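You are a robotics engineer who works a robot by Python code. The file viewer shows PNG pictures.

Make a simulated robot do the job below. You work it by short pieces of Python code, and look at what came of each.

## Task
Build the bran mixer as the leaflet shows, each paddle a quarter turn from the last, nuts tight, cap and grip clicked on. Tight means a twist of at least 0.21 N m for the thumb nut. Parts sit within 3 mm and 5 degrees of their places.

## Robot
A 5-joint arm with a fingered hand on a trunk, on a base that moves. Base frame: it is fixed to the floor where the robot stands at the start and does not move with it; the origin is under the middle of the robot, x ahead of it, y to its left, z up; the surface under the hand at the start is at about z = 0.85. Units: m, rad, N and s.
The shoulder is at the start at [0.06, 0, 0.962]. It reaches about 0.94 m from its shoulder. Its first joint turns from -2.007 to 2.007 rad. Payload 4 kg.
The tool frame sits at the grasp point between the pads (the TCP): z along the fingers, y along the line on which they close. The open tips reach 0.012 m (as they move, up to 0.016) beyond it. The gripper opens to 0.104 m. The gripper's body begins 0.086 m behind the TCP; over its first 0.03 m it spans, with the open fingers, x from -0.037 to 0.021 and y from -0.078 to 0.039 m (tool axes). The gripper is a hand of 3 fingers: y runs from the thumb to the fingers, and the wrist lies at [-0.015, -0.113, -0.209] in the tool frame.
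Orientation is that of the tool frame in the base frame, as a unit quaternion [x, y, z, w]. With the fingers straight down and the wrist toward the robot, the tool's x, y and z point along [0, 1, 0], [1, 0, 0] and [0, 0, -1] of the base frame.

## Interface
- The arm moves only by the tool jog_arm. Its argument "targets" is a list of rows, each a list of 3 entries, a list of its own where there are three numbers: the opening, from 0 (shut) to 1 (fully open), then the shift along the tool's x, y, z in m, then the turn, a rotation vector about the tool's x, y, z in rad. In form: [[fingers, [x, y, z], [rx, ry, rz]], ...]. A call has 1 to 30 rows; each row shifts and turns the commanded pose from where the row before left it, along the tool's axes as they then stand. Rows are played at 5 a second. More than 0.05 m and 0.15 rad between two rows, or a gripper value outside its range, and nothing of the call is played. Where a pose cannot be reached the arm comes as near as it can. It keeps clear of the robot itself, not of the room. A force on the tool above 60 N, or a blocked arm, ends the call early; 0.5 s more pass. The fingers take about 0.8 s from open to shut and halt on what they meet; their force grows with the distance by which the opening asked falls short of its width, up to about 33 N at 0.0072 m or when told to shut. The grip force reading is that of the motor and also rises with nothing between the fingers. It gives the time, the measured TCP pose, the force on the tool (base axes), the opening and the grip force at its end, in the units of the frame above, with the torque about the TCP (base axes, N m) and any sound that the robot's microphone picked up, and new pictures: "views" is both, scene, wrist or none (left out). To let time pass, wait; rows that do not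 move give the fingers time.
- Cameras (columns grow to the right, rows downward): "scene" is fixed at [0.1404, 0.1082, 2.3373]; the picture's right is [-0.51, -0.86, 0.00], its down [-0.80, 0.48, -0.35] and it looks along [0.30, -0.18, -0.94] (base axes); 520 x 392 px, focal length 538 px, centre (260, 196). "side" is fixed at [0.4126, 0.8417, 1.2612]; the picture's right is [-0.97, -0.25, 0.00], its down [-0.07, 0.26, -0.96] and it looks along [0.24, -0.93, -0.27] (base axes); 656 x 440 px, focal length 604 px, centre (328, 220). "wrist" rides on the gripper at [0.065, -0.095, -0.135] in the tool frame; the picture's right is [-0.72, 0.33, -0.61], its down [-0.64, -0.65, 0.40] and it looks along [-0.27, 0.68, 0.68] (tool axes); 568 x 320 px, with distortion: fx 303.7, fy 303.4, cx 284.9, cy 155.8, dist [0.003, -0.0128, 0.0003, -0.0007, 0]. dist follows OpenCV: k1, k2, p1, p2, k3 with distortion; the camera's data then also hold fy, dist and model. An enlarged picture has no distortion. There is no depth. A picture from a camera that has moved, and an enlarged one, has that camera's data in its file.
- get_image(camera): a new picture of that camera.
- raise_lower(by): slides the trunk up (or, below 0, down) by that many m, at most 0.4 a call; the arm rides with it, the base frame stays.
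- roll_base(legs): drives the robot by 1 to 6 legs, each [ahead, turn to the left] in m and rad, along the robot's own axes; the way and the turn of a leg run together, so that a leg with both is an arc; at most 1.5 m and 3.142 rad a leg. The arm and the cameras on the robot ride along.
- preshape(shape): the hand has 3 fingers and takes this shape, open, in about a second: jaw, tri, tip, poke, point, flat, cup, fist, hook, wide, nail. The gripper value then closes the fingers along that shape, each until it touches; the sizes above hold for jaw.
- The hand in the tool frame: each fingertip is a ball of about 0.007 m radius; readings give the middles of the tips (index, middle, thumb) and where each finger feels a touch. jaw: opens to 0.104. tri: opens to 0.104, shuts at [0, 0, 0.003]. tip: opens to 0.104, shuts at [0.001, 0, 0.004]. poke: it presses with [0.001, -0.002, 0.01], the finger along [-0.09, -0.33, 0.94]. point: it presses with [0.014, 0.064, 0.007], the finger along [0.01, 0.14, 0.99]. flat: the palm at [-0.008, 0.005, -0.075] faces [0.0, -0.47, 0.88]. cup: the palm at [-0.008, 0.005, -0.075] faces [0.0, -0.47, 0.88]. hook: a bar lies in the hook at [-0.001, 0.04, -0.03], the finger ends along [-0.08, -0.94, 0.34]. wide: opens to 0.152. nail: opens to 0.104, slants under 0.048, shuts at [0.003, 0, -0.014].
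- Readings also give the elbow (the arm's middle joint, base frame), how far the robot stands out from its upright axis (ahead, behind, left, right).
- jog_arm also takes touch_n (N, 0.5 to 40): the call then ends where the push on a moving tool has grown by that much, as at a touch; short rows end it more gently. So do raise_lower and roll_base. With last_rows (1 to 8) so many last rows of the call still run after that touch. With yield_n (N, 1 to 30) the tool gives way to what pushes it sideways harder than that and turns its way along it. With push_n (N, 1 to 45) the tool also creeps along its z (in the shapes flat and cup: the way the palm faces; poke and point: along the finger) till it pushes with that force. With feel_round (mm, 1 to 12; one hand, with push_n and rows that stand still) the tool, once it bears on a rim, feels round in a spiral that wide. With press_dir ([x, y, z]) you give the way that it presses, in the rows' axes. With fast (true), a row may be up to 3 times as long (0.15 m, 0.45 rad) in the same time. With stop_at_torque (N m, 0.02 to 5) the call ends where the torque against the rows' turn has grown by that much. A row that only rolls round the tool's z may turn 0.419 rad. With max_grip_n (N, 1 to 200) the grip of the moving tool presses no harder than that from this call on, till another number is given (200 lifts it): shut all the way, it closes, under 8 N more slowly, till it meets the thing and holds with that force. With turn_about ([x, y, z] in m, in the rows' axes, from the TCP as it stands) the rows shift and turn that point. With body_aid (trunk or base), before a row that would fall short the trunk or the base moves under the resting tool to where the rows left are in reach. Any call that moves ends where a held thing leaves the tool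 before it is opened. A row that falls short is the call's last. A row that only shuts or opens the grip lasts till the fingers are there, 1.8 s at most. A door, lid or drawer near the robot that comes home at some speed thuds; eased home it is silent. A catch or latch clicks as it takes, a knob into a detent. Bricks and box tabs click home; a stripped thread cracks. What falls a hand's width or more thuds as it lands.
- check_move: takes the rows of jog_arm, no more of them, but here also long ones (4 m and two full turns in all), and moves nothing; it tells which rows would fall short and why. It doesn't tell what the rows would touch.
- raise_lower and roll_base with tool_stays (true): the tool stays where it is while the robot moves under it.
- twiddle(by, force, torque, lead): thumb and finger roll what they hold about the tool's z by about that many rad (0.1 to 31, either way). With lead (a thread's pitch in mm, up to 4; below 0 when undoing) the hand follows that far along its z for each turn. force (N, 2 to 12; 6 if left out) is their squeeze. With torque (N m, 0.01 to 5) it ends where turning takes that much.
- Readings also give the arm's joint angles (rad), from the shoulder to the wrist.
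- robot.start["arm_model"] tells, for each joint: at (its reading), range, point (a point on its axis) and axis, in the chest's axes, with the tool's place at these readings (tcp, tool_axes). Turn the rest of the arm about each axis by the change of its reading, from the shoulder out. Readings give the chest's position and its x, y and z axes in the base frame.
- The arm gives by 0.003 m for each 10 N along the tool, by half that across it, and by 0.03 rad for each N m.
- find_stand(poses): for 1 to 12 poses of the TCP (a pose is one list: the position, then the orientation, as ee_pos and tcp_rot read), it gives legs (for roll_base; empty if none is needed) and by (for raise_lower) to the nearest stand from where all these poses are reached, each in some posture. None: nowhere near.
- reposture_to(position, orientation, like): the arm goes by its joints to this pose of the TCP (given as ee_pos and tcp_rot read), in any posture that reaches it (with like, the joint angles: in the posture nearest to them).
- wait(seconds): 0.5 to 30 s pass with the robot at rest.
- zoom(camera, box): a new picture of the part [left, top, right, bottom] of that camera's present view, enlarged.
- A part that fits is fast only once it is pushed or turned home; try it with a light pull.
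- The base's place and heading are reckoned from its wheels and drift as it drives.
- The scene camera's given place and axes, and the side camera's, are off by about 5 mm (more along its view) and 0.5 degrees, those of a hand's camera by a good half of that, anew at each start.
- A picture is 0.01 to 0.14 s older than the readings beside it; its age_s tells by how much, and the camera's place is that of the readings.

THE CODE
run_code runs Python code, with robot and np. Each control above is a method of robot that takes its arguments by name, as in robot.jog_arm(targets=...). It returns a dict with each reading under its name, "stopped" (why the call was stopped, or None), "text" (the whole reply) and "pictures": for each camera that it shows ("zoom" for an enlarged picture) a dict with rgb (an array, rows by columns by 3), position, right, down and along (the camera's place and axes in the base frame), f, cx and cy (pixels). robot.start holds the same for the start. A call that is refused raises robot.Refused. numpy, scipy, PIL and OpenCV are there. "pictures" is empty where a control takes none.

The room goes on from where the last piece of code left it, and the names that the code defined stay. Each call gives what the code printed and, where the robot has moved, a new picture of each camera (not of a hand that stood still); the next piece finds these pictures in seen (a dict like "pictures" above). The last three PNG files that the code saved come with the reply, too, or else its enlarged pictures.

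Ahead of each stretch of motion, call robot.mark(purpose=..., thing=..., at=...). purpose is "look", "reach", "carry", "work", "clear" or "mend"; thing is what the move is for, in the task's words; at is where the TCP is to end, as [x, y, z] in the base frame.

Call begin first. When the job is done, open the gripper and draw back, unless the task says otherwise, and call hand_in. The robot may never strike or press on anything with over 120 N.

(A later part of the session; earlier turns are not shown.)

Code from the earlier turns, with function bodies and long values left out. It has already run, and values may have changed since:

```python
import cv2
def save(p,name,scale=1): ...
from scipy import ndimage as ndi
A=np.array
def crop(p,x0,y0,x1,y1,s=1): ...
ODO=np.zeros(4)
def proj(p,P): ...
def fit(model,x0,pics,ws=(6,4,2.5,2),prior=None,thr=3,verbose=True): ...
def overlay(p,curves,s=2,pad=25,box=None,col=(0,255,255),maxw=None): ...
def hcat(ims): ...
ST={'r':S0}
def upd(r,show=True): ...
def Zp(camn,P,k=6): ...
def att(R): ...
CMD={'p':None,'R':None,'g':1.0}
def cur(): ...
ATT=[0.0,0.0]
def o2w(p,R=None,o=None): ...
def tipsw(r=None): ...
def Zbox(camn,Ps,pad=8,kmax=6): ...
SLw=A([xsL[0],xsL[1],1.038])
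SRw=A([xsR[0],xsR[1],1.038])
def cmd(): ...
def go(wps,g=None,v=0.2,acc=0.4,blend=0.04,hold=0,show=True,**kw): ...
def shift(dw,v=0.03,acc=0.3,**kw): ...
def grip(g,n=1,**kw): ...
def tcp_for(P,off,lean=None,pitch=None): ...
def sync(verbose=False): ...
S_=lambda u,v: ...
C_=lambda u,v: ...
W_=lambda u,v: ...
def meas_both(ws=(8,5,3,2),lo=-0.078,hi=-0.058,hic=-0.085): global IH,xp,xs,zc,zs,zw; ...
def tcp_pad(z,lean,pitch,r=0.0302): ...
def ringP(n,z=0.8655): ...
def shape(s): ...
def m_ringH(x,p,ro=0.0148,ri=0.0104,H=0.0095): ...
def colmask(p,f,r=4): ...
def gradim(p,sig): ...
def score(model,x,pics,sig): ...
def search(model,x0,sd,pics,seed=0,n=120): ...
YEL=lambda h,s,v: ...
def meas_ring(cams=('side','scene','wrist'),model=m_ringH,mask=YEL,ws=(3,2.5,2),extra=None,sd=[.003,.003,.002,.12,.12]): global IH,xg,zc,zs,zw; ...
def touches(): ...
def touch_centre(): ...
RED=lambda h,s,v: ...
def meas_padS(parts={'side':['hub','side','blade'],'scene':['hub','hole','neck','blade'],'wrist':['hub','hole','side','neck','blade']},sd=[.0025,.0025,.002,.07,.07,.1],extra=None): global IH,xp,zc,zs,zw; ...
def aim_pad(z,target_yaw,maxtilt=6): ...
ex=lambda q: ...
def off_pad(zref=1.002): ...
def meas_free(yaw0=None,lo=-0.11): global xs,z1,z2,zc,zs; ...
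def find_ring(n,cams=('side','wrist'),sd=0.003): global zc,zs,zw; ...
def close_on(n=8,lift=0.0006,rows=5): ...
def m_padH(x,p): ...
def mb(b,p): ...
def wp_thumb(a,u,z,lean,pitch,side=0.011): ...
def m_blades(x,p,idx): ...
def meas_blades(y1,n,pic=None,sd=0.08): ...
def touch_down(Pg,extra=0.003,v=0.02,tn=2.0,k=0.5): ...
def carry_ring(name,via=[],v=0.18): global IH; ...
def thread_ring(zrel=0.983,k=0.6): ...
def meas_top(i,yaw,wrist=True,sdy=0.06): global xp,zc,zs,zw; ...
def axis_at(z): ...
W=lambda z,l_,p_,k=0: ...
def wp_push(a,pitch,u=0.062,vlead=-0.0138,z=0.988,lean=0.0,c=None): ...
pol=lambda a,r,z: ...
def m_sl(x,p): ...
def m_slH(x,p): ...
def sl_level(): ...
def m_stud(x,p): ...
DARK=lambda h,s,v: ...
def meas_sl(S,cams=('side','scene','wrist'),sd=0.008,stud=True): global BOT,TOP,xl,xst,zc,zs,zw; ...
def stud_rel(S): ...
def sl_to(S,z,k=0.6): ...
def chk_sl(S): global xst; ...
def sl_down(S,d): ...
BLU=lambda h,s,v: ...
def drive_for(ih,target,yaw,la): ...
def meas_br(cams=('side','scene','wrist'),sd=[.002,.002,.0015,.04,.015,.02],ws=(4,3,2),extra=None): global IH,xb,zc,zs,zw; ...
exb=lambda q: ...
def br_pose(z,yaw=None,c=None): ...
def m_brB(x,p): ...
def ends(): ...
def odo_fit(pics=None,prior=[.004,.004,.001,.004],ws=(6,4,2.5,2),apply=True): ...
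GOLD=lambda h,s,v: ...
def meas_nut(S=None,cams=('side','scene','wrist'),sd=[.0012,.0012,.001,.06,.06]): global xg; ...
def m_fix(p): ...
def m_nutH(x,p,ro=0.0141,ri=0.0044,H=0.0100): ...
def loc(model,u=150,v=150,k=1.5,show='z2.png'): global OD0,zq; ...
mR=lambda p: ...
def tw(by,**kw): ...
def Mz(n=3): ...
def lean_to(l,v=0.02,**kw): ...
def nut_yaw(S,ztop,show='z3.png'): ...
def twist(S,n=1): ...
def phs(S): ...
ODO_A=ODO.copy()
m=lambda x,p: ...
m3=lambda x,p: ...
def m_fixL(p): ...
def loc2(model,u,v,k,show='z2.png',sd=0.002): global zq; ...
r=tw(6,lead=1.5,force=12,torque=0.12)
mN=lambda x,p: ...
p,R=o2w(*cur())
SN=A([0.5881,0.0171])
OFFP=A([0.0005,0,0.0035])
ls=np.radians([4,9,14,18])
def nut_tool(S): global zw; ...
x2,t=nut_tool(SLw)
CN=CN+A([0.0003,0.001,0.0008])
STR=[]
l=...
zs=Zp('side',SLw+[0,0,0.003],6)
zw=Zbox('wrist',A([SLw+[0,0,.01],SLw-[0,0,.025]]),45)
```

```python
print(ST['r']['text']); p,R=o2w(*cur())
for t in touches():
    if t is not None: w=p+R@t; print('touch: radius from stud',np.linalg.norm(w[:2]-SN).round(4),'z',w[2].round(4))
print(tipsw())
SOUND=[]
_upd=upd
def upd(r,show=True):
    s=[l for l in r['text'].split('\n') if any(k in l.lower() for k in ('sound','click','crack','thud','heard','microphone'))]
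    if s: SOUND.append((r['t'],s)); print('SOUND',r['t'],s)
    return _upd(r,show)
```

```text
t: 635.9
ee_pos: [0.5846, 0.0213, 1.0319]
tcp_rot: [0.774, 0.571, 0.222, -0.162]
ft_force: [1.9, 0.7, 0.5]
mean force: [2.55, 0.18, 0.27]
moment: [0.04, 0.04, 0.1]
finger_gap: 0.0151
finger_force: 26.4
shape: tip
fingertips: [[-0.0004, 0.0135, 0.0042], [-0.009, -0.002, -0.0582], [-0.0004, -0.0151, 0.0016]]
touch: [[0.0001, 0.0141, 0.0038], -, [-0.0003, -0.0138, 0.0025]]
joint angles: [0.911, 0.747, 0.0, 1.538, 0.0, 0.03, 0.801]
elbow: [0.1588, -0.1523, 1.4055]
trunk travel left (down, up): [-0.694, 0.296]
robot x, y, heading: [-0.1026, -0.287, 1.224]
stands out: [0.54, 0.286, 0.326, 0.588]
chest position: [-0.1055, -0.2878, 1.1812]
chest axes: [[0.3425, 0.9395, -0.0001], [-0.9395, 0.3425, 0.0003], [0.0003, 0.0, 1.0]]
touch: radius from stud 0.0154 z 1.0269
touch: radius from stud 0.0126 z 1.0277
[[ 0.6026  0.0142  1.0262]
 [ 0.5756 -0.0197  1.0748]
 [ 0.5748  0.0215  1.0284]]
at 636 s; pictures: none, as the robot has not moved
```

```python
grip(0.39,2,show=False); STR=[]; print(phs(SLw))
CN=CN+A([-0.0003,0,-0.0003])
go([dict(p=tcp_for(CN,OFFP,a,0),lean=a,pitch=0) for a in np.radians([28,24,21])],v=0.06,blend=0.002,hold=1,show=False)
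grip(0,4,max_grip_n=24,show=False); twist(SN); print(touches(),phs(SLw))
l=21; hist=[]
for i in range(5):
    l+=3 if i<2 else 2
    lean_to(l,show=False); T,F=twist(SN,2); print('   phase',phs(SLw)); hist.append(T)
    if T>0.27 or np.linalg.norm(F)>13 or T<max(hist)-0.08: break
zs=Zp('side',SLw+[0,0,0.003],6); zw=Zbox('wrist',A([SLw+[0,0,.01],SLw-[0,0,.025]]),45); save(hcat([crop(zs,228,120,428,340,3)['rgb'],crop(zw,0,0,568,320,1.8)['rgb']]),'z3.png'); save(np.concatenate(STR,0),'z2.png')
```

```text
1.2
yaw -7.4 lean 20.9 Mz 0.040 twist 0.040 F [ 1.2  0.4 -0.1] Mxy [ 0.02 -0.02] gf 24.1 nut in tool [-0.  -0.4] tips [[-0.1, 18.0, 4.1], [-9.0, -3.8, -58.6], [1.0, -17.4, 2.2]]
[array([-0.0001,  0.0146,  0.0047]), None, array([ 0.0002, -0.0122,  0.0038])] 2.2
yaw -10.4 lean 23.9 Mz 0.073 twist 0.075 F [ 2.4 -0.1  0.5] Mxy [0.01 0.  ] gf 23.4 nut in tool [0.7 0.5] tips [[-0.1, 18.0, 4.1], [-9.0, -3.8, -58.6], [-0.7, -16.7, 1.7]]
   phase 2.2
yaw -13.1 lean 26.8 Mz 0.140 twist 0.143 F [ 2.7 -2.6  0.8] Mxy [-0.02  0.  ] gf 24.2 nut in tool [0.5 0.7] tips [[-0.1, 18.0, 4.1], [-9.0, -3.8, -58.6], [-0.7, -16.7, 1.7]]
   phase 2.6
yaw -14.6 lean 29.0 Mz 0.140 twist 0.143 F [ 1.  -2.6  0.2] Mxy [-0.03 -0.07] gf 24.5 nut in tool [0.7 0.6] tips [[-0.1, 18.0, 4.1], [-9.0, -3.8, -58.6], [-0.4, -17.4, 1.7]]
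   phase 21.1
yaw -16.5 lean 30.6 Mz 0.117 twist 0.119 F [ 1.4 -1.9  0.7] Mxy [-0.03 -0.07] gf 24.1 nut in tool [0.6 0.5] tips [[-0.1, 18.0, 4.1], [-9.0, -3.8, -58.6], [-0.4, -17.4, 1.7]]
   phase 19.8
yaw -17.7 lean 32.9 Mz 0.153 twist 0.156 F [ 2.  -2.   0.4] Mxy [-0.04 -0.03] gf 24.2 nut in tool [0.6 0.6] tips [[-0.1, 18.0, 4.1], [-9.0, -3.8, -58.6], [-0.4, -17.4, 1.7]]
   phase 18.8
at 652 s; pictures: scene, wrist, side, z3.png, z2.png
```

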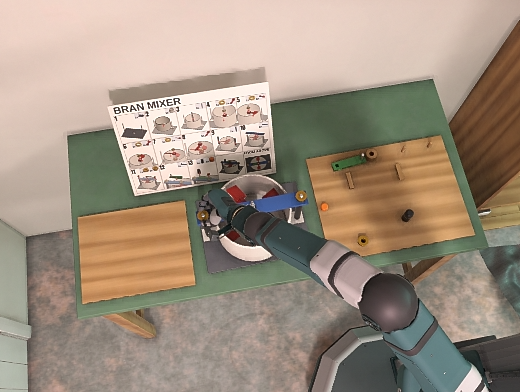

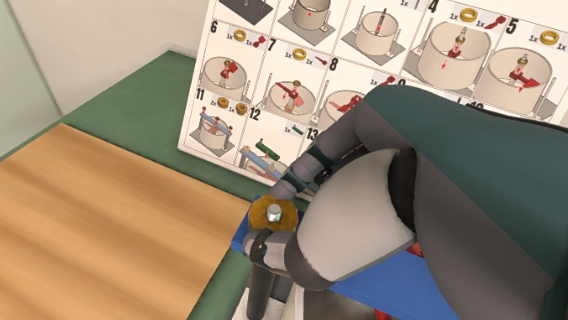

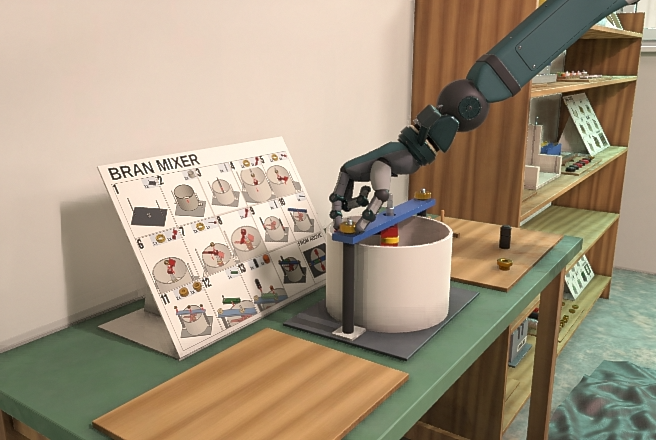

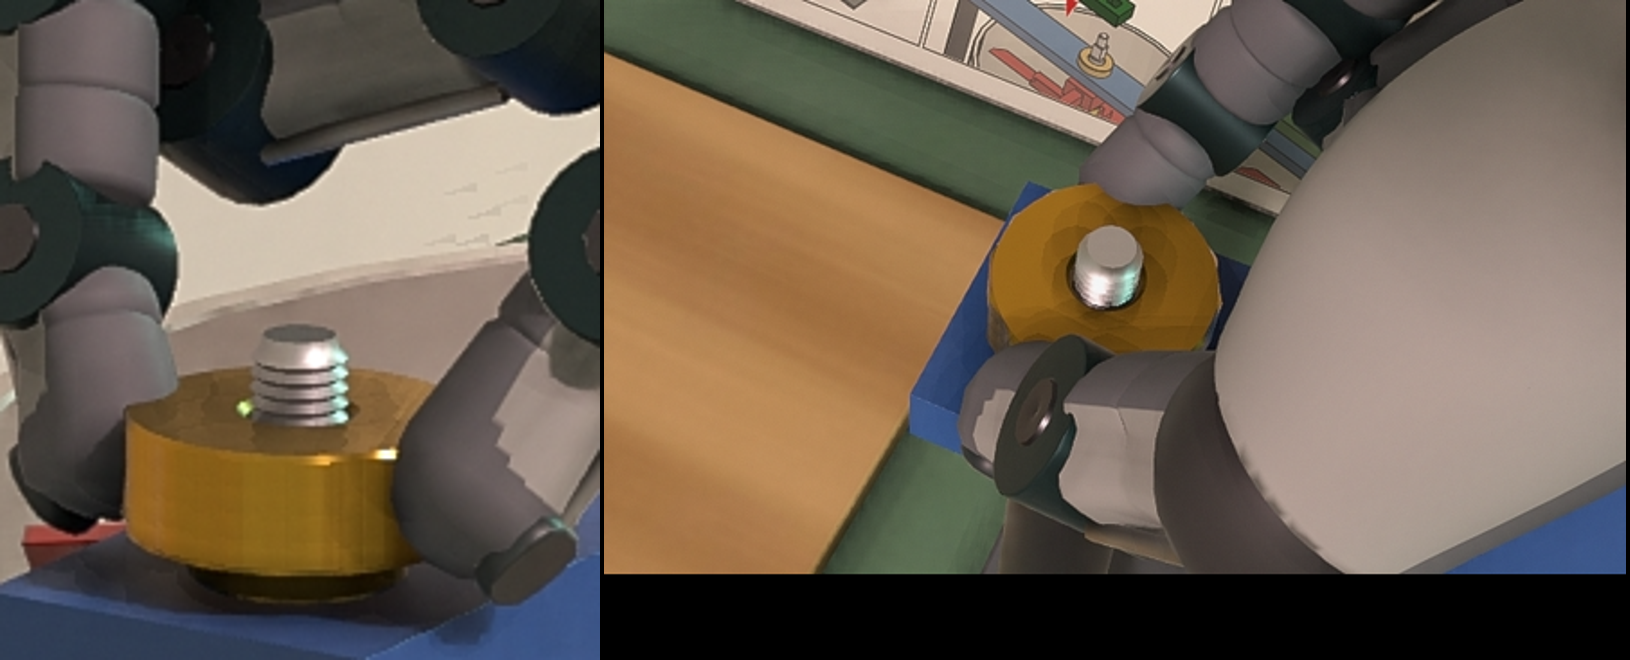

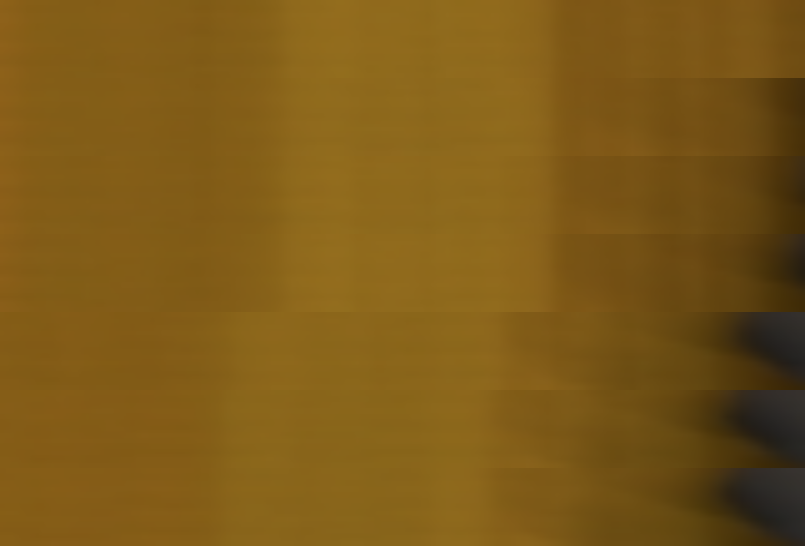

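```python
grip(0.39,2,show=False); STR=[]; print(phs(SLw))
CN=CN+A([0,0.0003,0.0011])
go([dict(p=tcp_for(CN,OFFP,a,0),lean=a,pitch=0) for a in np.radians([27,21,15,10])],v=0.09,blend=0.002,hold=1,show=False)
p,R=o2w(*cur()); print('nut in tool',R.T@(A([*SN,1.027])-p))
grip(0,4,max_grip_n=22,show=False); twist(SN); print(touches(),phs(SLw))
hist=[]
for l in (16,21,26,30,34):
    lean_to(l,v=0.03,show=False); T,F=twist(SN,1); print('   phase',phs(SLw)); hist.append(T)
    if T>0.27 or np.linalg.norm(F)>13: break
zs=Zp('side',SLw+[0,0,0.003],6); zw=Zbox('wrist',A([SLw+[0,0,.01],SLw-[0,0,.025]]),45); save(hcat([crop(zs,228,120,428,340,3)['rgb'],crop(zw,0,0,568,320,1.8)['rgb']]),'z3.png'); save(np.concatenate(STR,0),'z2.png')
```

```text
17.6
nut in tool [-0.0015 -0.0009  0.0048]
yaw 5.8 lean 9.8 Mz 0.110 twist 0.112 F [0.3 7.1 0. ] Mxy [0.06 0.01] gf 21.8 nut in tool [-2.8 -0.7] tips [[0.2, 15.7, 4.1], [-7.8, -3.4, -57.6], [0.6, -16.7, 2.8]]
[array([-0.0015,  0.0118,  0.0031]), None, array([-0.0006, -0.0128,  0.0017])] 16.1
yaw -1.6 lean 16.1 Mz 0.185 twist 0.183 F [ 1.   7.3 -0.1] Mxy [0.02 0.  ] gf 21.6 nut in tool [-3.5 -0.1] tips [[0.2, 15.7, 4.1], [-8.4, -2.0, -58.8], [0.0, -17.4, 3.1]]
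   phase 17.3
yaw -7.0 lean 21.4 Mz 0.000 twist 0.007 F [0.7 1.6 5. ] Mxy [ 0.03 -0.04] gf 22.0 nut in tool [-4.7 -5.6] tips [[3.3, 9.6, 3.9], [-8.8, -3.7, -48.9], [3.3, -0.5, 1.0]]
   phase 16.8
yaw -9.7 lean 24.2 Mz 0.020 twist 0.023 F [4.3 4.8 0.5] Mxy [ 0.04 -0.03] gf 22.2 nut in tool [-4.9 -3.9] tips [[1.2, 10.8, 4.0], [-8.8, -2.3, -55.9], [4.7, 1.3, 0.4]]
   phase 15.6
yaw -15.2 lean 30.8 Mz 0.115 twist 0.122 F [ 9.2 10.2 13.4] Mxy [ 0.08 -0.23] gf 21.6 nut in tool [-4.2 -3. ] tips [[2.2, 9.5, 3.8], [-9.3, -2.7, -58.0], [4.7, 1.3, 0.4]]
   phase 16.3
at 666 s; pictures: scene, wrist, side, z3.png, z2.png
```

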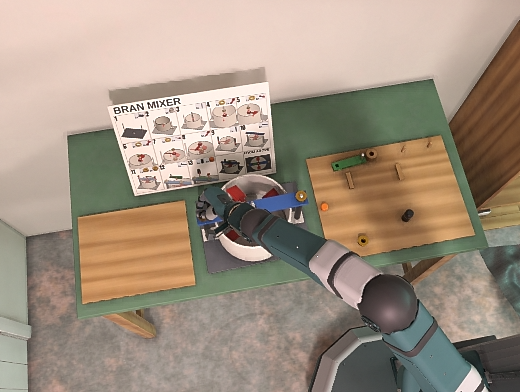

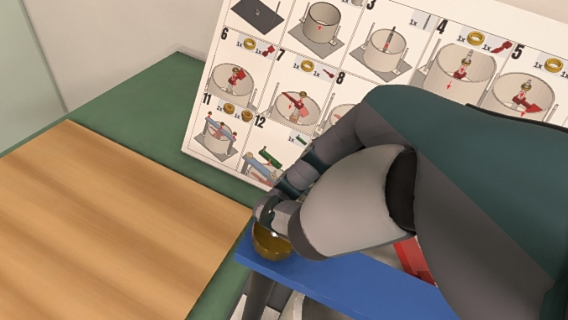

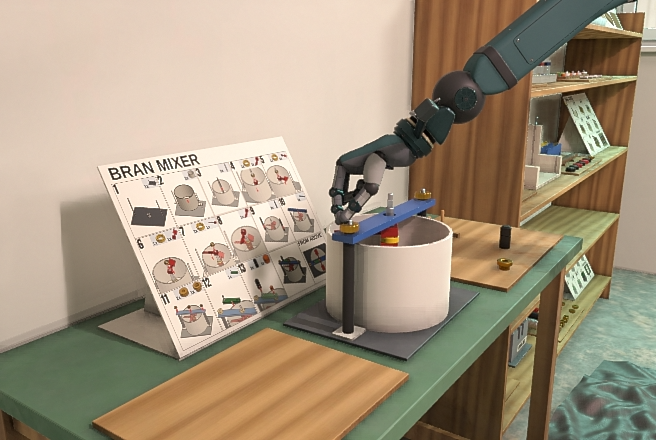

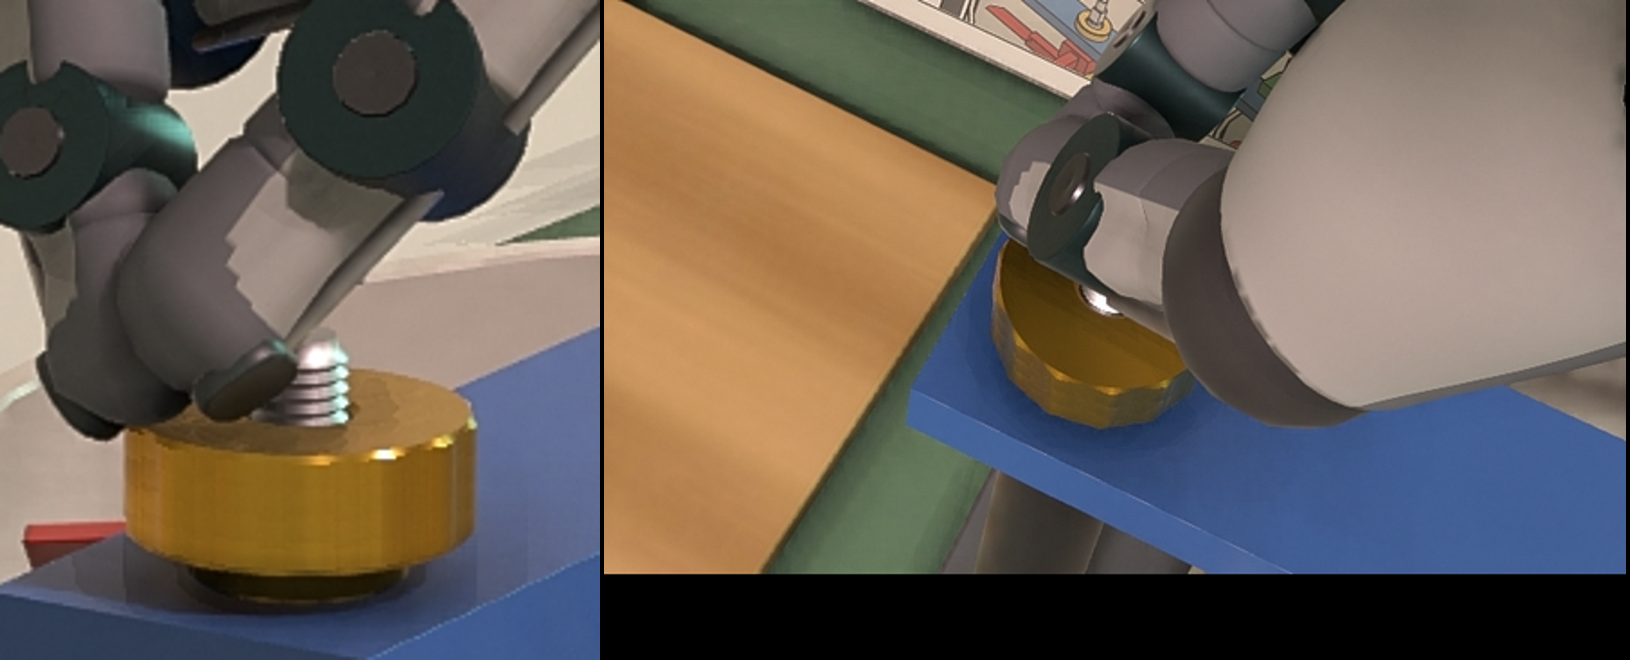

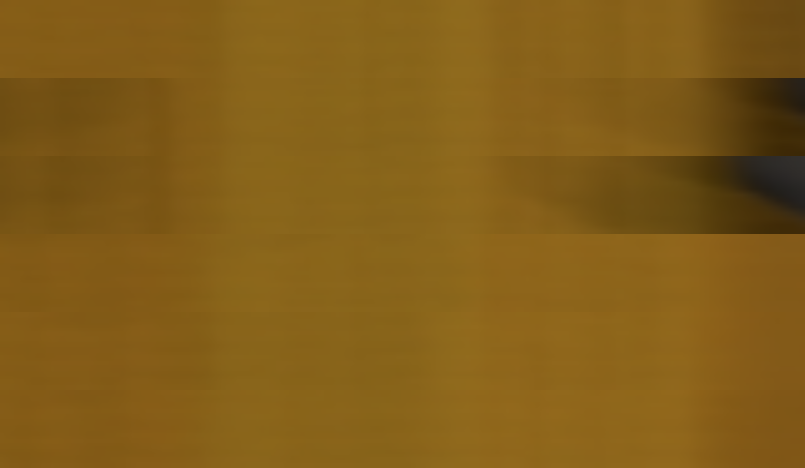

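```python
robot.mark(purpose='mend',thing='thumb nut 2',at=[float(SLw[0]),float(SLw[1]),1.030])
pm=o2w(cur()[0]); e=att(cmd()[1])
CN=A([*SN,1.0268]); OFFP=A([0.0003,-0.0003,0.0035]); ATT[:]=[0,0]; Pn=tcp_for(CN,OFFP)
go([dict(p=pm+[0,0,0.008],lean=e[1],g=0.0),dict(p=pm+[0,0,0.016],lean=e[1]*0.7,g=0.3),dict(p=Pn+[0,0,0.016],g=0.39),dict(p=Pn,g=0.39)],v=0.06,blend=0.004,hold=1)
x2,t=nut_tool(SLw); STR=[]; print(phs(SLw))
zs=Zp('side',SLw+[0,0,0.003],6); save(crop(zs,208,120,448,340,3),'z3.png')
```

```text
t 670.2 stop None | pw [0.5882 0.0161 1.0311] F [-0.5, -0.5, -0.4] M [0.01, -0.01, 0.03] gap 0.04 gf 0.0
    fingertips: [[-0.0002, 0.0269, 0.0037], [-0.0091, -0.0041, -0.048], [-0.0003, -0.0281, 0.0033]] | joints allow a turn about the tool's z of: [0.0, 0.0]
    rows 16 meas-cmd mm [-0.3 -0.9  0.8] att [19.38 -0.07  0.09]
fit n ['106/112'] med 0.18 inl 0.82
[0.5878 0.0175 1.033 ] nut in tool [0.0015 0.     0.0031]
15.2
at 670 s; pictures: scene, wrist, side, z2.png, z3.png
```

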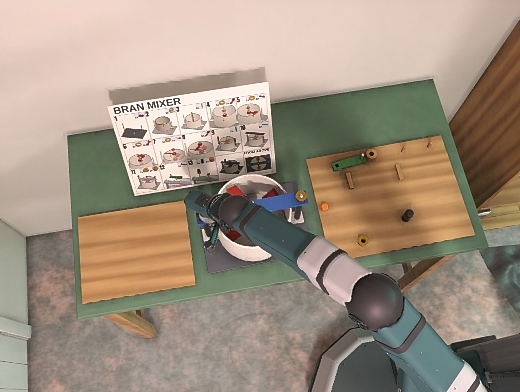

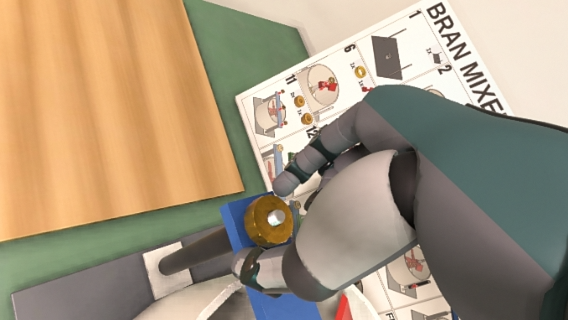

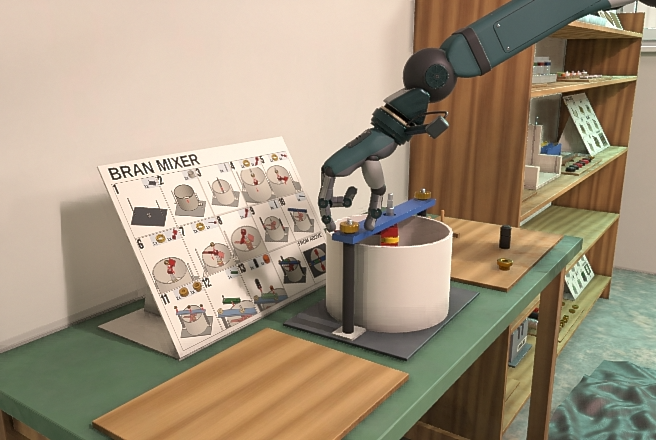

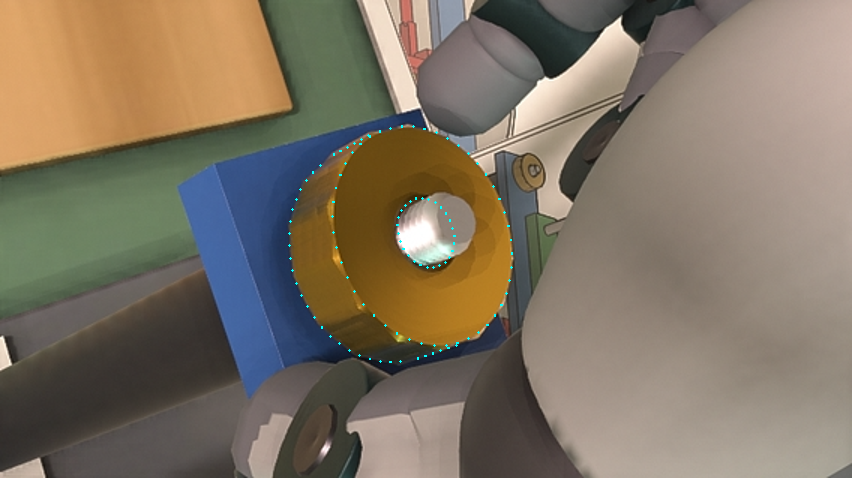

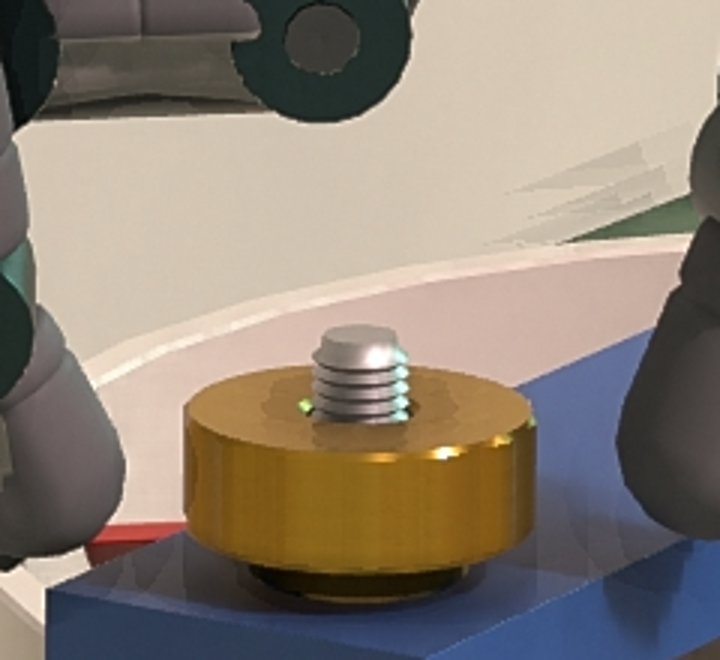

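```python
robot.mark(purpose='work',thing='thumb nut 2',at=[float(SLw[0]),float(SLw[1]),1.030])
r=tw(4,lead=1.25,force=12,torque=0.24); print(phs(SLw)); save(np.concatenate(STR,0),'z2.png')
zs=Zp('side',SLw+[0,0,0.003],6); save(crop(zs,208,120,448,340,3),'z3.png')
```

```text
t 685.4 stop the wrist has no room to roll | pw [0.5885 0.0177 1.0284] F [-1.9, -1.6, 9.0] M [0.02, -0.01, 0.04] gap 0.0187 gf 7.8
    mean force: [0.66, -0.73, 4.64] | fingertips: [[0.001, 0.0149, 0.003], [-0.0083, -0.0022, -0.0593], [-0.0024, -0.0149, 0.0015]] | touch: [[0.0001, 0.014, 0.0035], -, [-0.0015, -0.0131, 0.0015]] | fingers rolled: 1.536 | strokes: 3 | stopped: the wrist has no room to roll
10.4
at 686 s; pictures: scene, wrist, side, z2.png, z3.png
```

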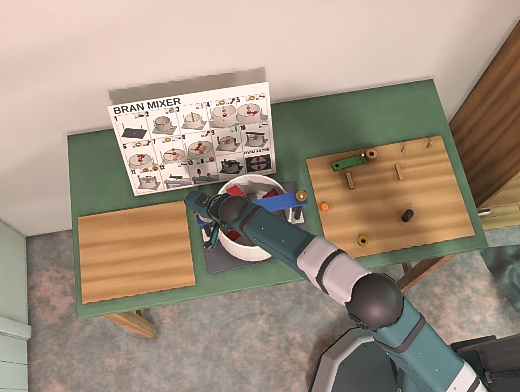

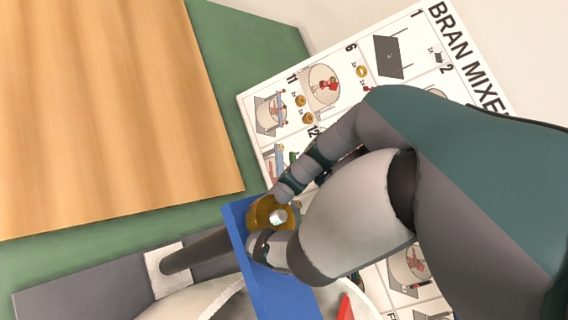

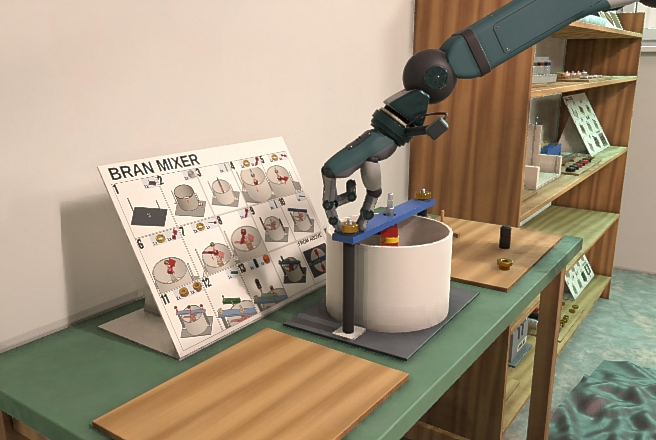

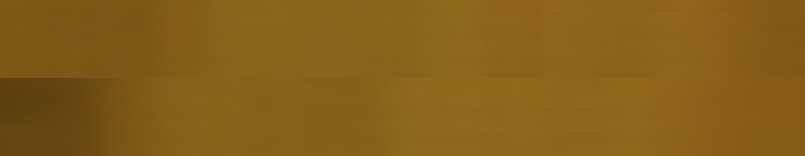

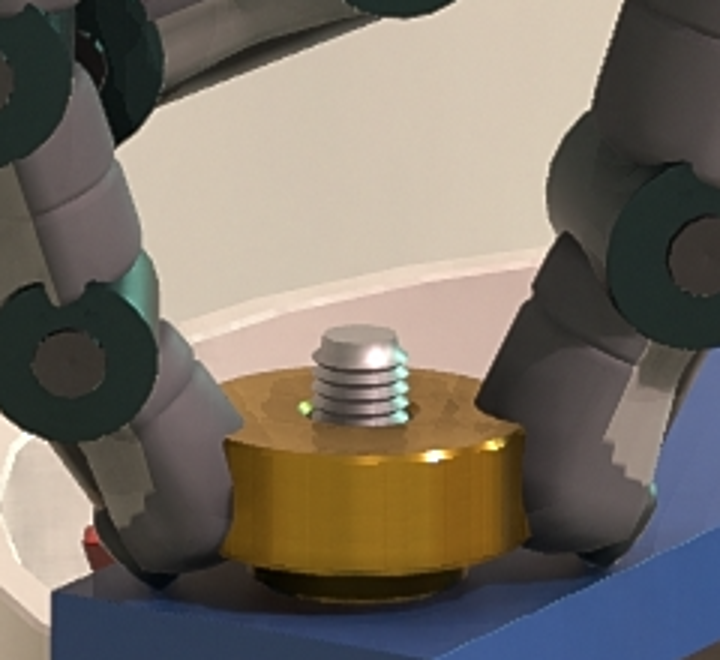

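```python
e=att(cmd()[1]); ATT[:]=[0,0]
go([dict(p=tcp_for(A([*SN,1.0270]),OFFP),g=0.39)],v=0.01,hold=2)
def outline(S,plot=False,cam_='wrist'):
    "radius of the head's top edge against angle, from the wrist camera"
    q=Zbox('wrist',A([S+[0,0,.0],S-[0,0,.014]]),34); q['wk']=2
    x=search(mN,[*S[:2],1.032],[.002,.002,.001],[q],n=40); x=fit(mN,x,[q],ws=(4,3,2),prior=[.003,.003,.001],verbose=False)
    an=np.radians(np.arange(0,360,1.0)); rr=np.arange(0.0125,0.0156,0.00005); g=ndi.gaussian_filter(q['rgb'].astype(float),(0.8,0.8,0))
    P=np.stack([x[0]+np.outer(rr,np.cos(an)),x[1]+np.outer(rr,np.sin(an)),np.full((len(rr),len(an)),x[2]-0.0003)],-1).reshape(-1,3); U=proj(q,P)
    im=np.stack([ndi.map_coordinates(g[...,i],[U[:,1]-.5,U[:,0]-.5],order=1) for i in range(3)],-1).reshape(len(rr),len(an),3)
    p,R=o2w(*cur()); t=R.T@(x-[0,0,0.005]-p)
    return np.clip(im[::-1],0,255).astype(np.uint8),q,t
im,q,t=outline(SLw); print(t)
save(np.concatenate([cv2.resize(im,None,fx=4,fy=3),np.pad(cv2.resize(q['rgb'],None,fx=2,fy=2),((0,0),(0,1440-1136),(0,0)))],0),'z1.png')
```

```text
t 687.0 stop None | pw [0.5885 0.0177 1.0317] F [-0.7, -1.2, 0.5] M [0.01, -0.01, -0.01] gap 0.042 gf 0.0
    mean force: [-0.16, 0.37, 0.3] | fingertips: [[0.0002, 0.0279, 0.0039], [-0.009, -0.0045, -0.0479], [-0.0011, -0.0291, 0.0039]] | joints allow a turn about the tool's z of: [0.0, 0.0]
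    rows 4 meas-cmd mm [0.  0.7 1.2] att [19.38 -0.07  0.09]
[-0.0008 -0.0016  0.0038]
at 687 s; pictures: scene, wrist, side, z1.png
```

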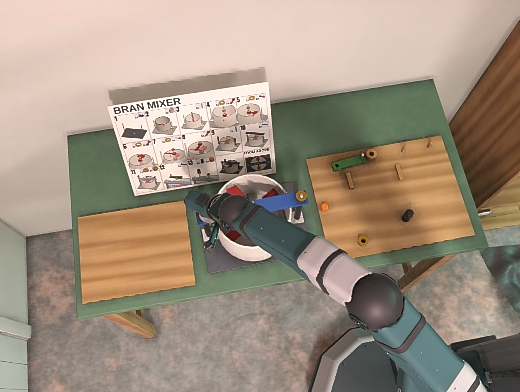

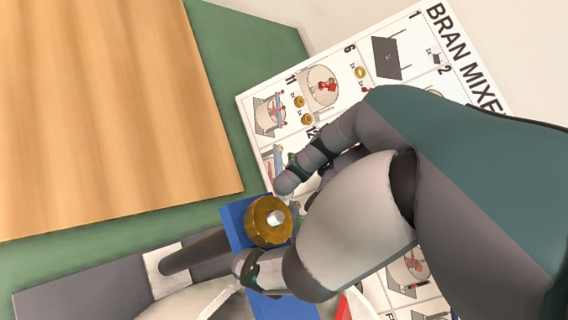

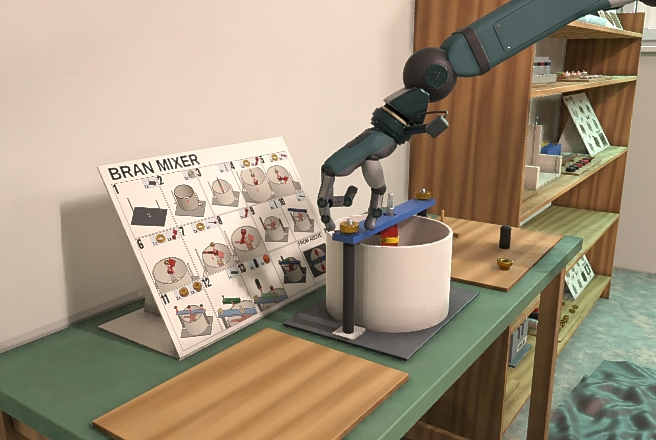

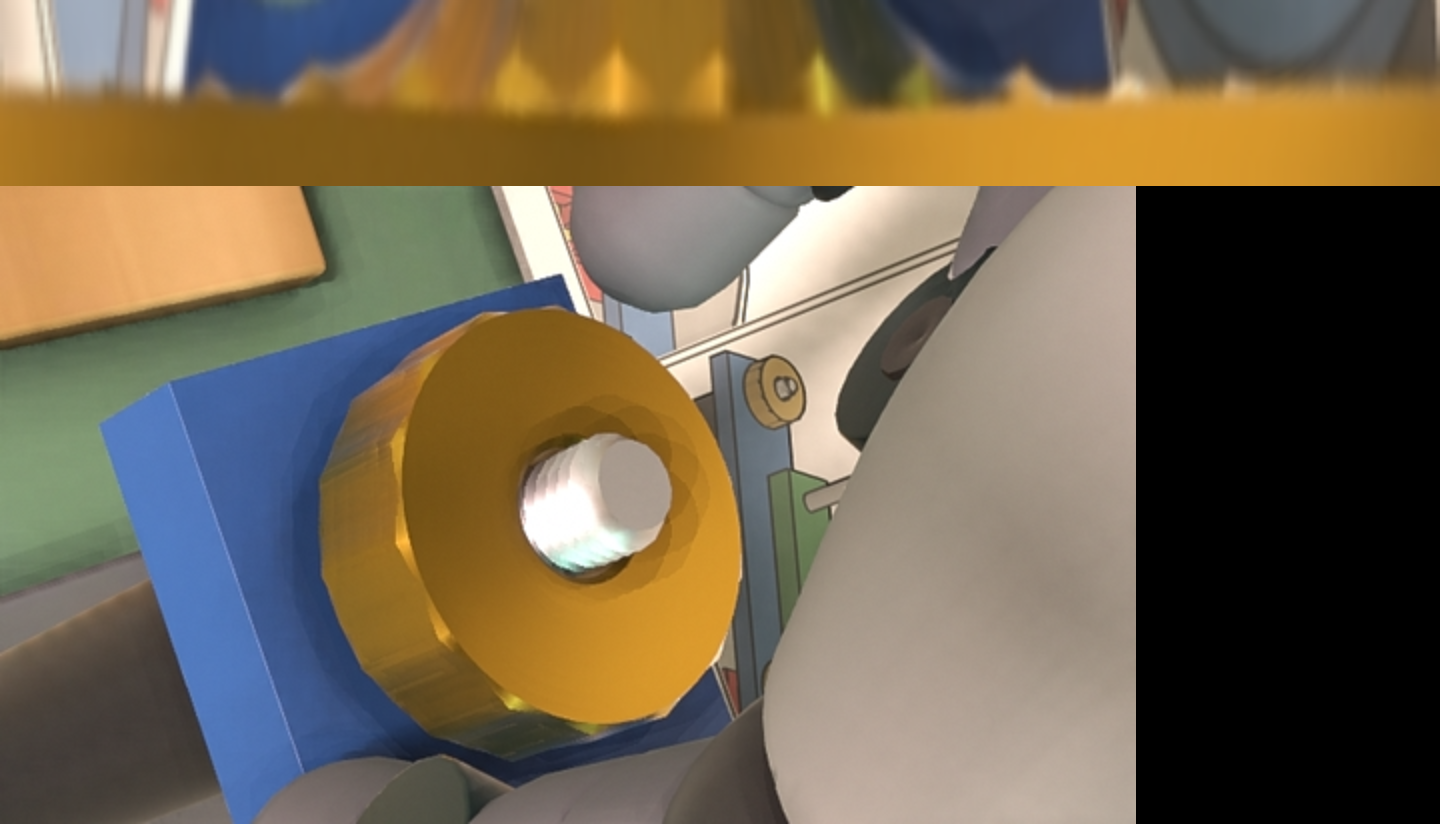

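```python
def ph14(S):
    im,q,t=outline(S); b=im.astype(float).sum(2); row=b[22:34].mean(0); row=row-ndi.gaussian_filter1d(row,8,mode='wrap'); row=np.clip(row,-25,25)
    an=np.radians(np.arange(360.)); w=np.zeros(360); w[90:240]=np.hanning(150); c=(row*w*np.exp(14j*an)).sum()
    OUT.append(im); return round(np.degrees(np.angle(c))/14%(360/14),1),round(abs(c)/w.sum(),1),(t*1000).round(1)
OUT=[]; print(ph14(SLw))
for i in range(3):
    r=robot.twiddle(by=0.55,force=12); upd(r,False); CMD['ok']=False; CMD['g']=float(r['finger_gap']/0.104); sync()
    print(r['t'],r['stopped'],r['fingers rolled'],r['strokes'],o2w(cur()[0]),ph14(SLw))
save(cv2.resize(np.concatenate(OUT,0),None,fx=4,fy=2.5),'z1.png')
```

```text
(np.float64(24.5), np.float64(13.4), array([-0.8, -1.6,  3.8]))
694.3 it turns too hard, or the strokes slip, at about 0.28 N m 0.262 2 [0.5882 0.018  1.0315] (np.float64(25.1), np.float64(12.2), array([-1.3, -1.3,  3.9]))
701.8 it turns too hard, or the strokes slip, at about 0.25 N m 0.297 2 [0.5883 0.0173 1.0312] (np.float64(24.1), np.float64(10.9), array([-0.5, -0.3,  3.6]))
709.1 it turns too hard, or the strokes slip, at about 0.25 N m 0.279 2 [0.5883 0.0173 1.0313] (np.float64(25.3), np.float64(10.5), array([-0.5, -0.3,  3.9]))
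at 709 s; pictures: scene, wrist, side, z1.png
```

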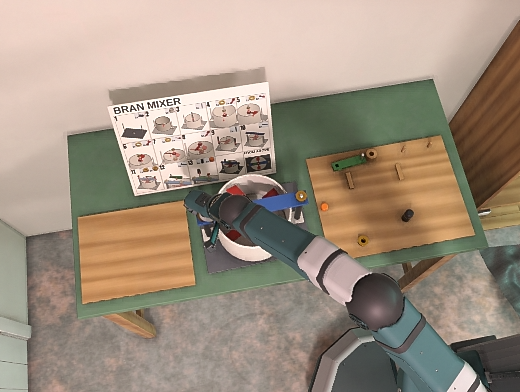

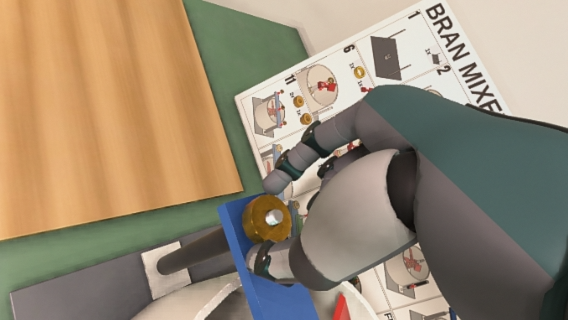

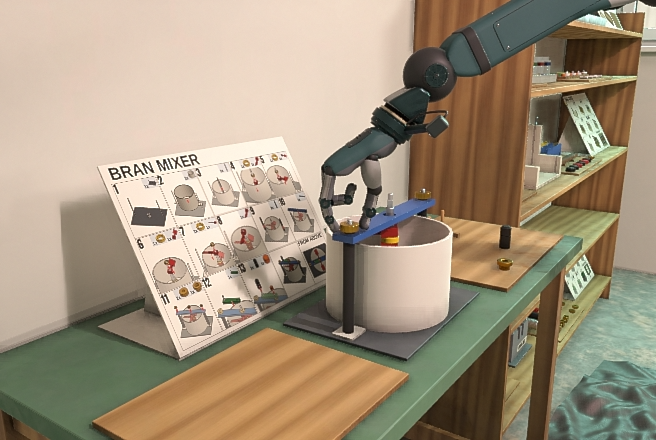

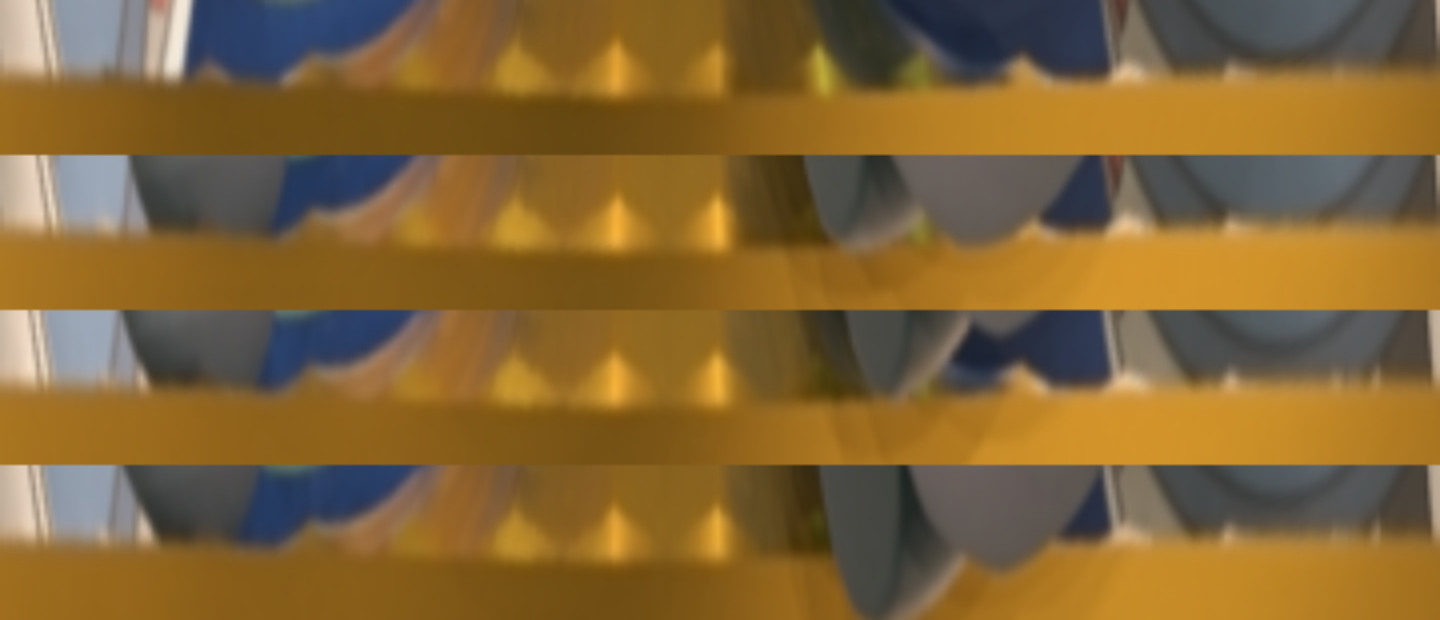

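```python
P=o2w(cmd()[0]); ODO_L=ODO.copy(); Pc=cmd()[0]
robot.mark(purpose='clear',thing='thumb nut 2',at=[float(P[0]),float(P[1]),1.08])
ODO[:]=ODO_A; ODO[2]=-0.0022; P=o2w(Pc); SN=A([0.5048,-0.2260]); ATT[:]=[0,0]; Pn=tcp_for(A([*SN,1.0277]),OFFP)
robot.mark(purpose='reach',thing='thumb nut 1',at=[float(a) for a in Pn])
go([dict(p=P+[0,0,0.002],g=0.39),P*[1,1,0]+[0,0,1.09],Pn*[1,1,0]+[0,0,1.09],Pn+[0,0,0.012]],g=0.39,v=0.15,acc=0.3,blend=[0.001,0.03,0.03],show=False)
go([Pn-(cur()[0]-cmd()[0])*[0.5,0.5,0.5]],v=0.03,hold=1)
OUT=[]; print(ph14(SRw))
```

```text
t 713.2 stop None | pw [ 0.5049 -0.2269  1.0325] F [-0.5, 0.1, 0.8] M [0.02, -0.01, -0.01] gap 0.0411 gf 0.0
    fingertips: [[0.0001, 0.0272, 0.0045], [-0.0076, -0.0039, -0.047], [0.0003, -0.0273, 0.0016]] | joints allow a turn about the tool's z of: [0.0, 0.0]
    rows 4 meas-cmd mm [-0.4 -1.1  1. ] att [-0.32 -0.08  0.08]
(np.float64(12.6), np.float64(11.8), array([ 2.3, -0.8,  4.6]))
at 713 s; pictures: scene, wrist, side, 1395_zoom.png
```

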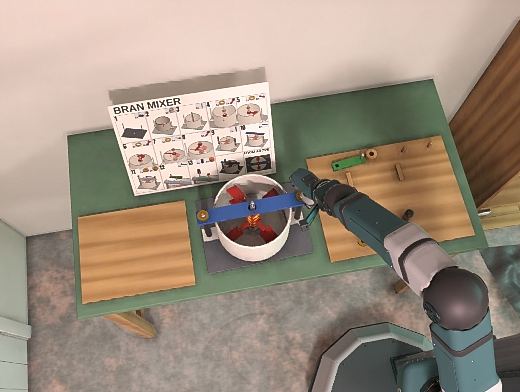

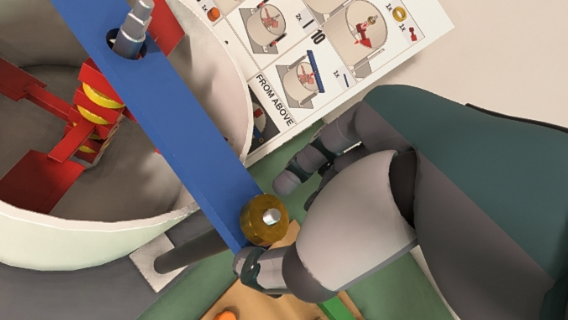

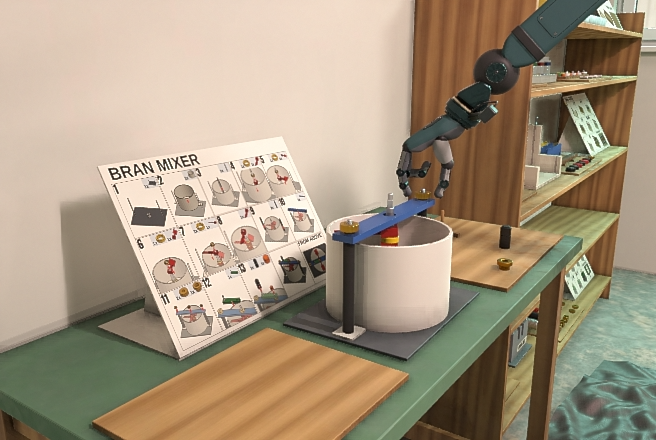

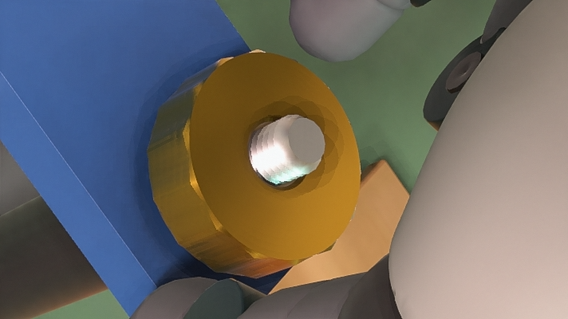

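```python
robot.mark(purpose='work',thing='thumb nut 1',at=[float(a) for a in Pn])
shift([-0.0003,0.002,-0.0005],v=0.02,show=False)
r=robot.twiddle(by=0.55,force=12); upd(r,False); CMD['ok']=False; CMD['g']=float(r['finger_gap']/0.104); sync()
print(r['t'],r['stopped'],r['fingers rolled'],r['strokes'],o2w(cur()[0]),ph14(SRw))
save(cv2.resize(np.concatenate(OUT,0),None,fx=4,fy=2.5),'z1.png')
```

```text
723.4 None 0.559 3 [ 0.5044 -0.2234  1.0316] (np.float64(12.2), np.float64(5.9), array([-1.5, -1.2,  4. ]))
at 723 s; pictures: scene, wrist, side, z1.png
```

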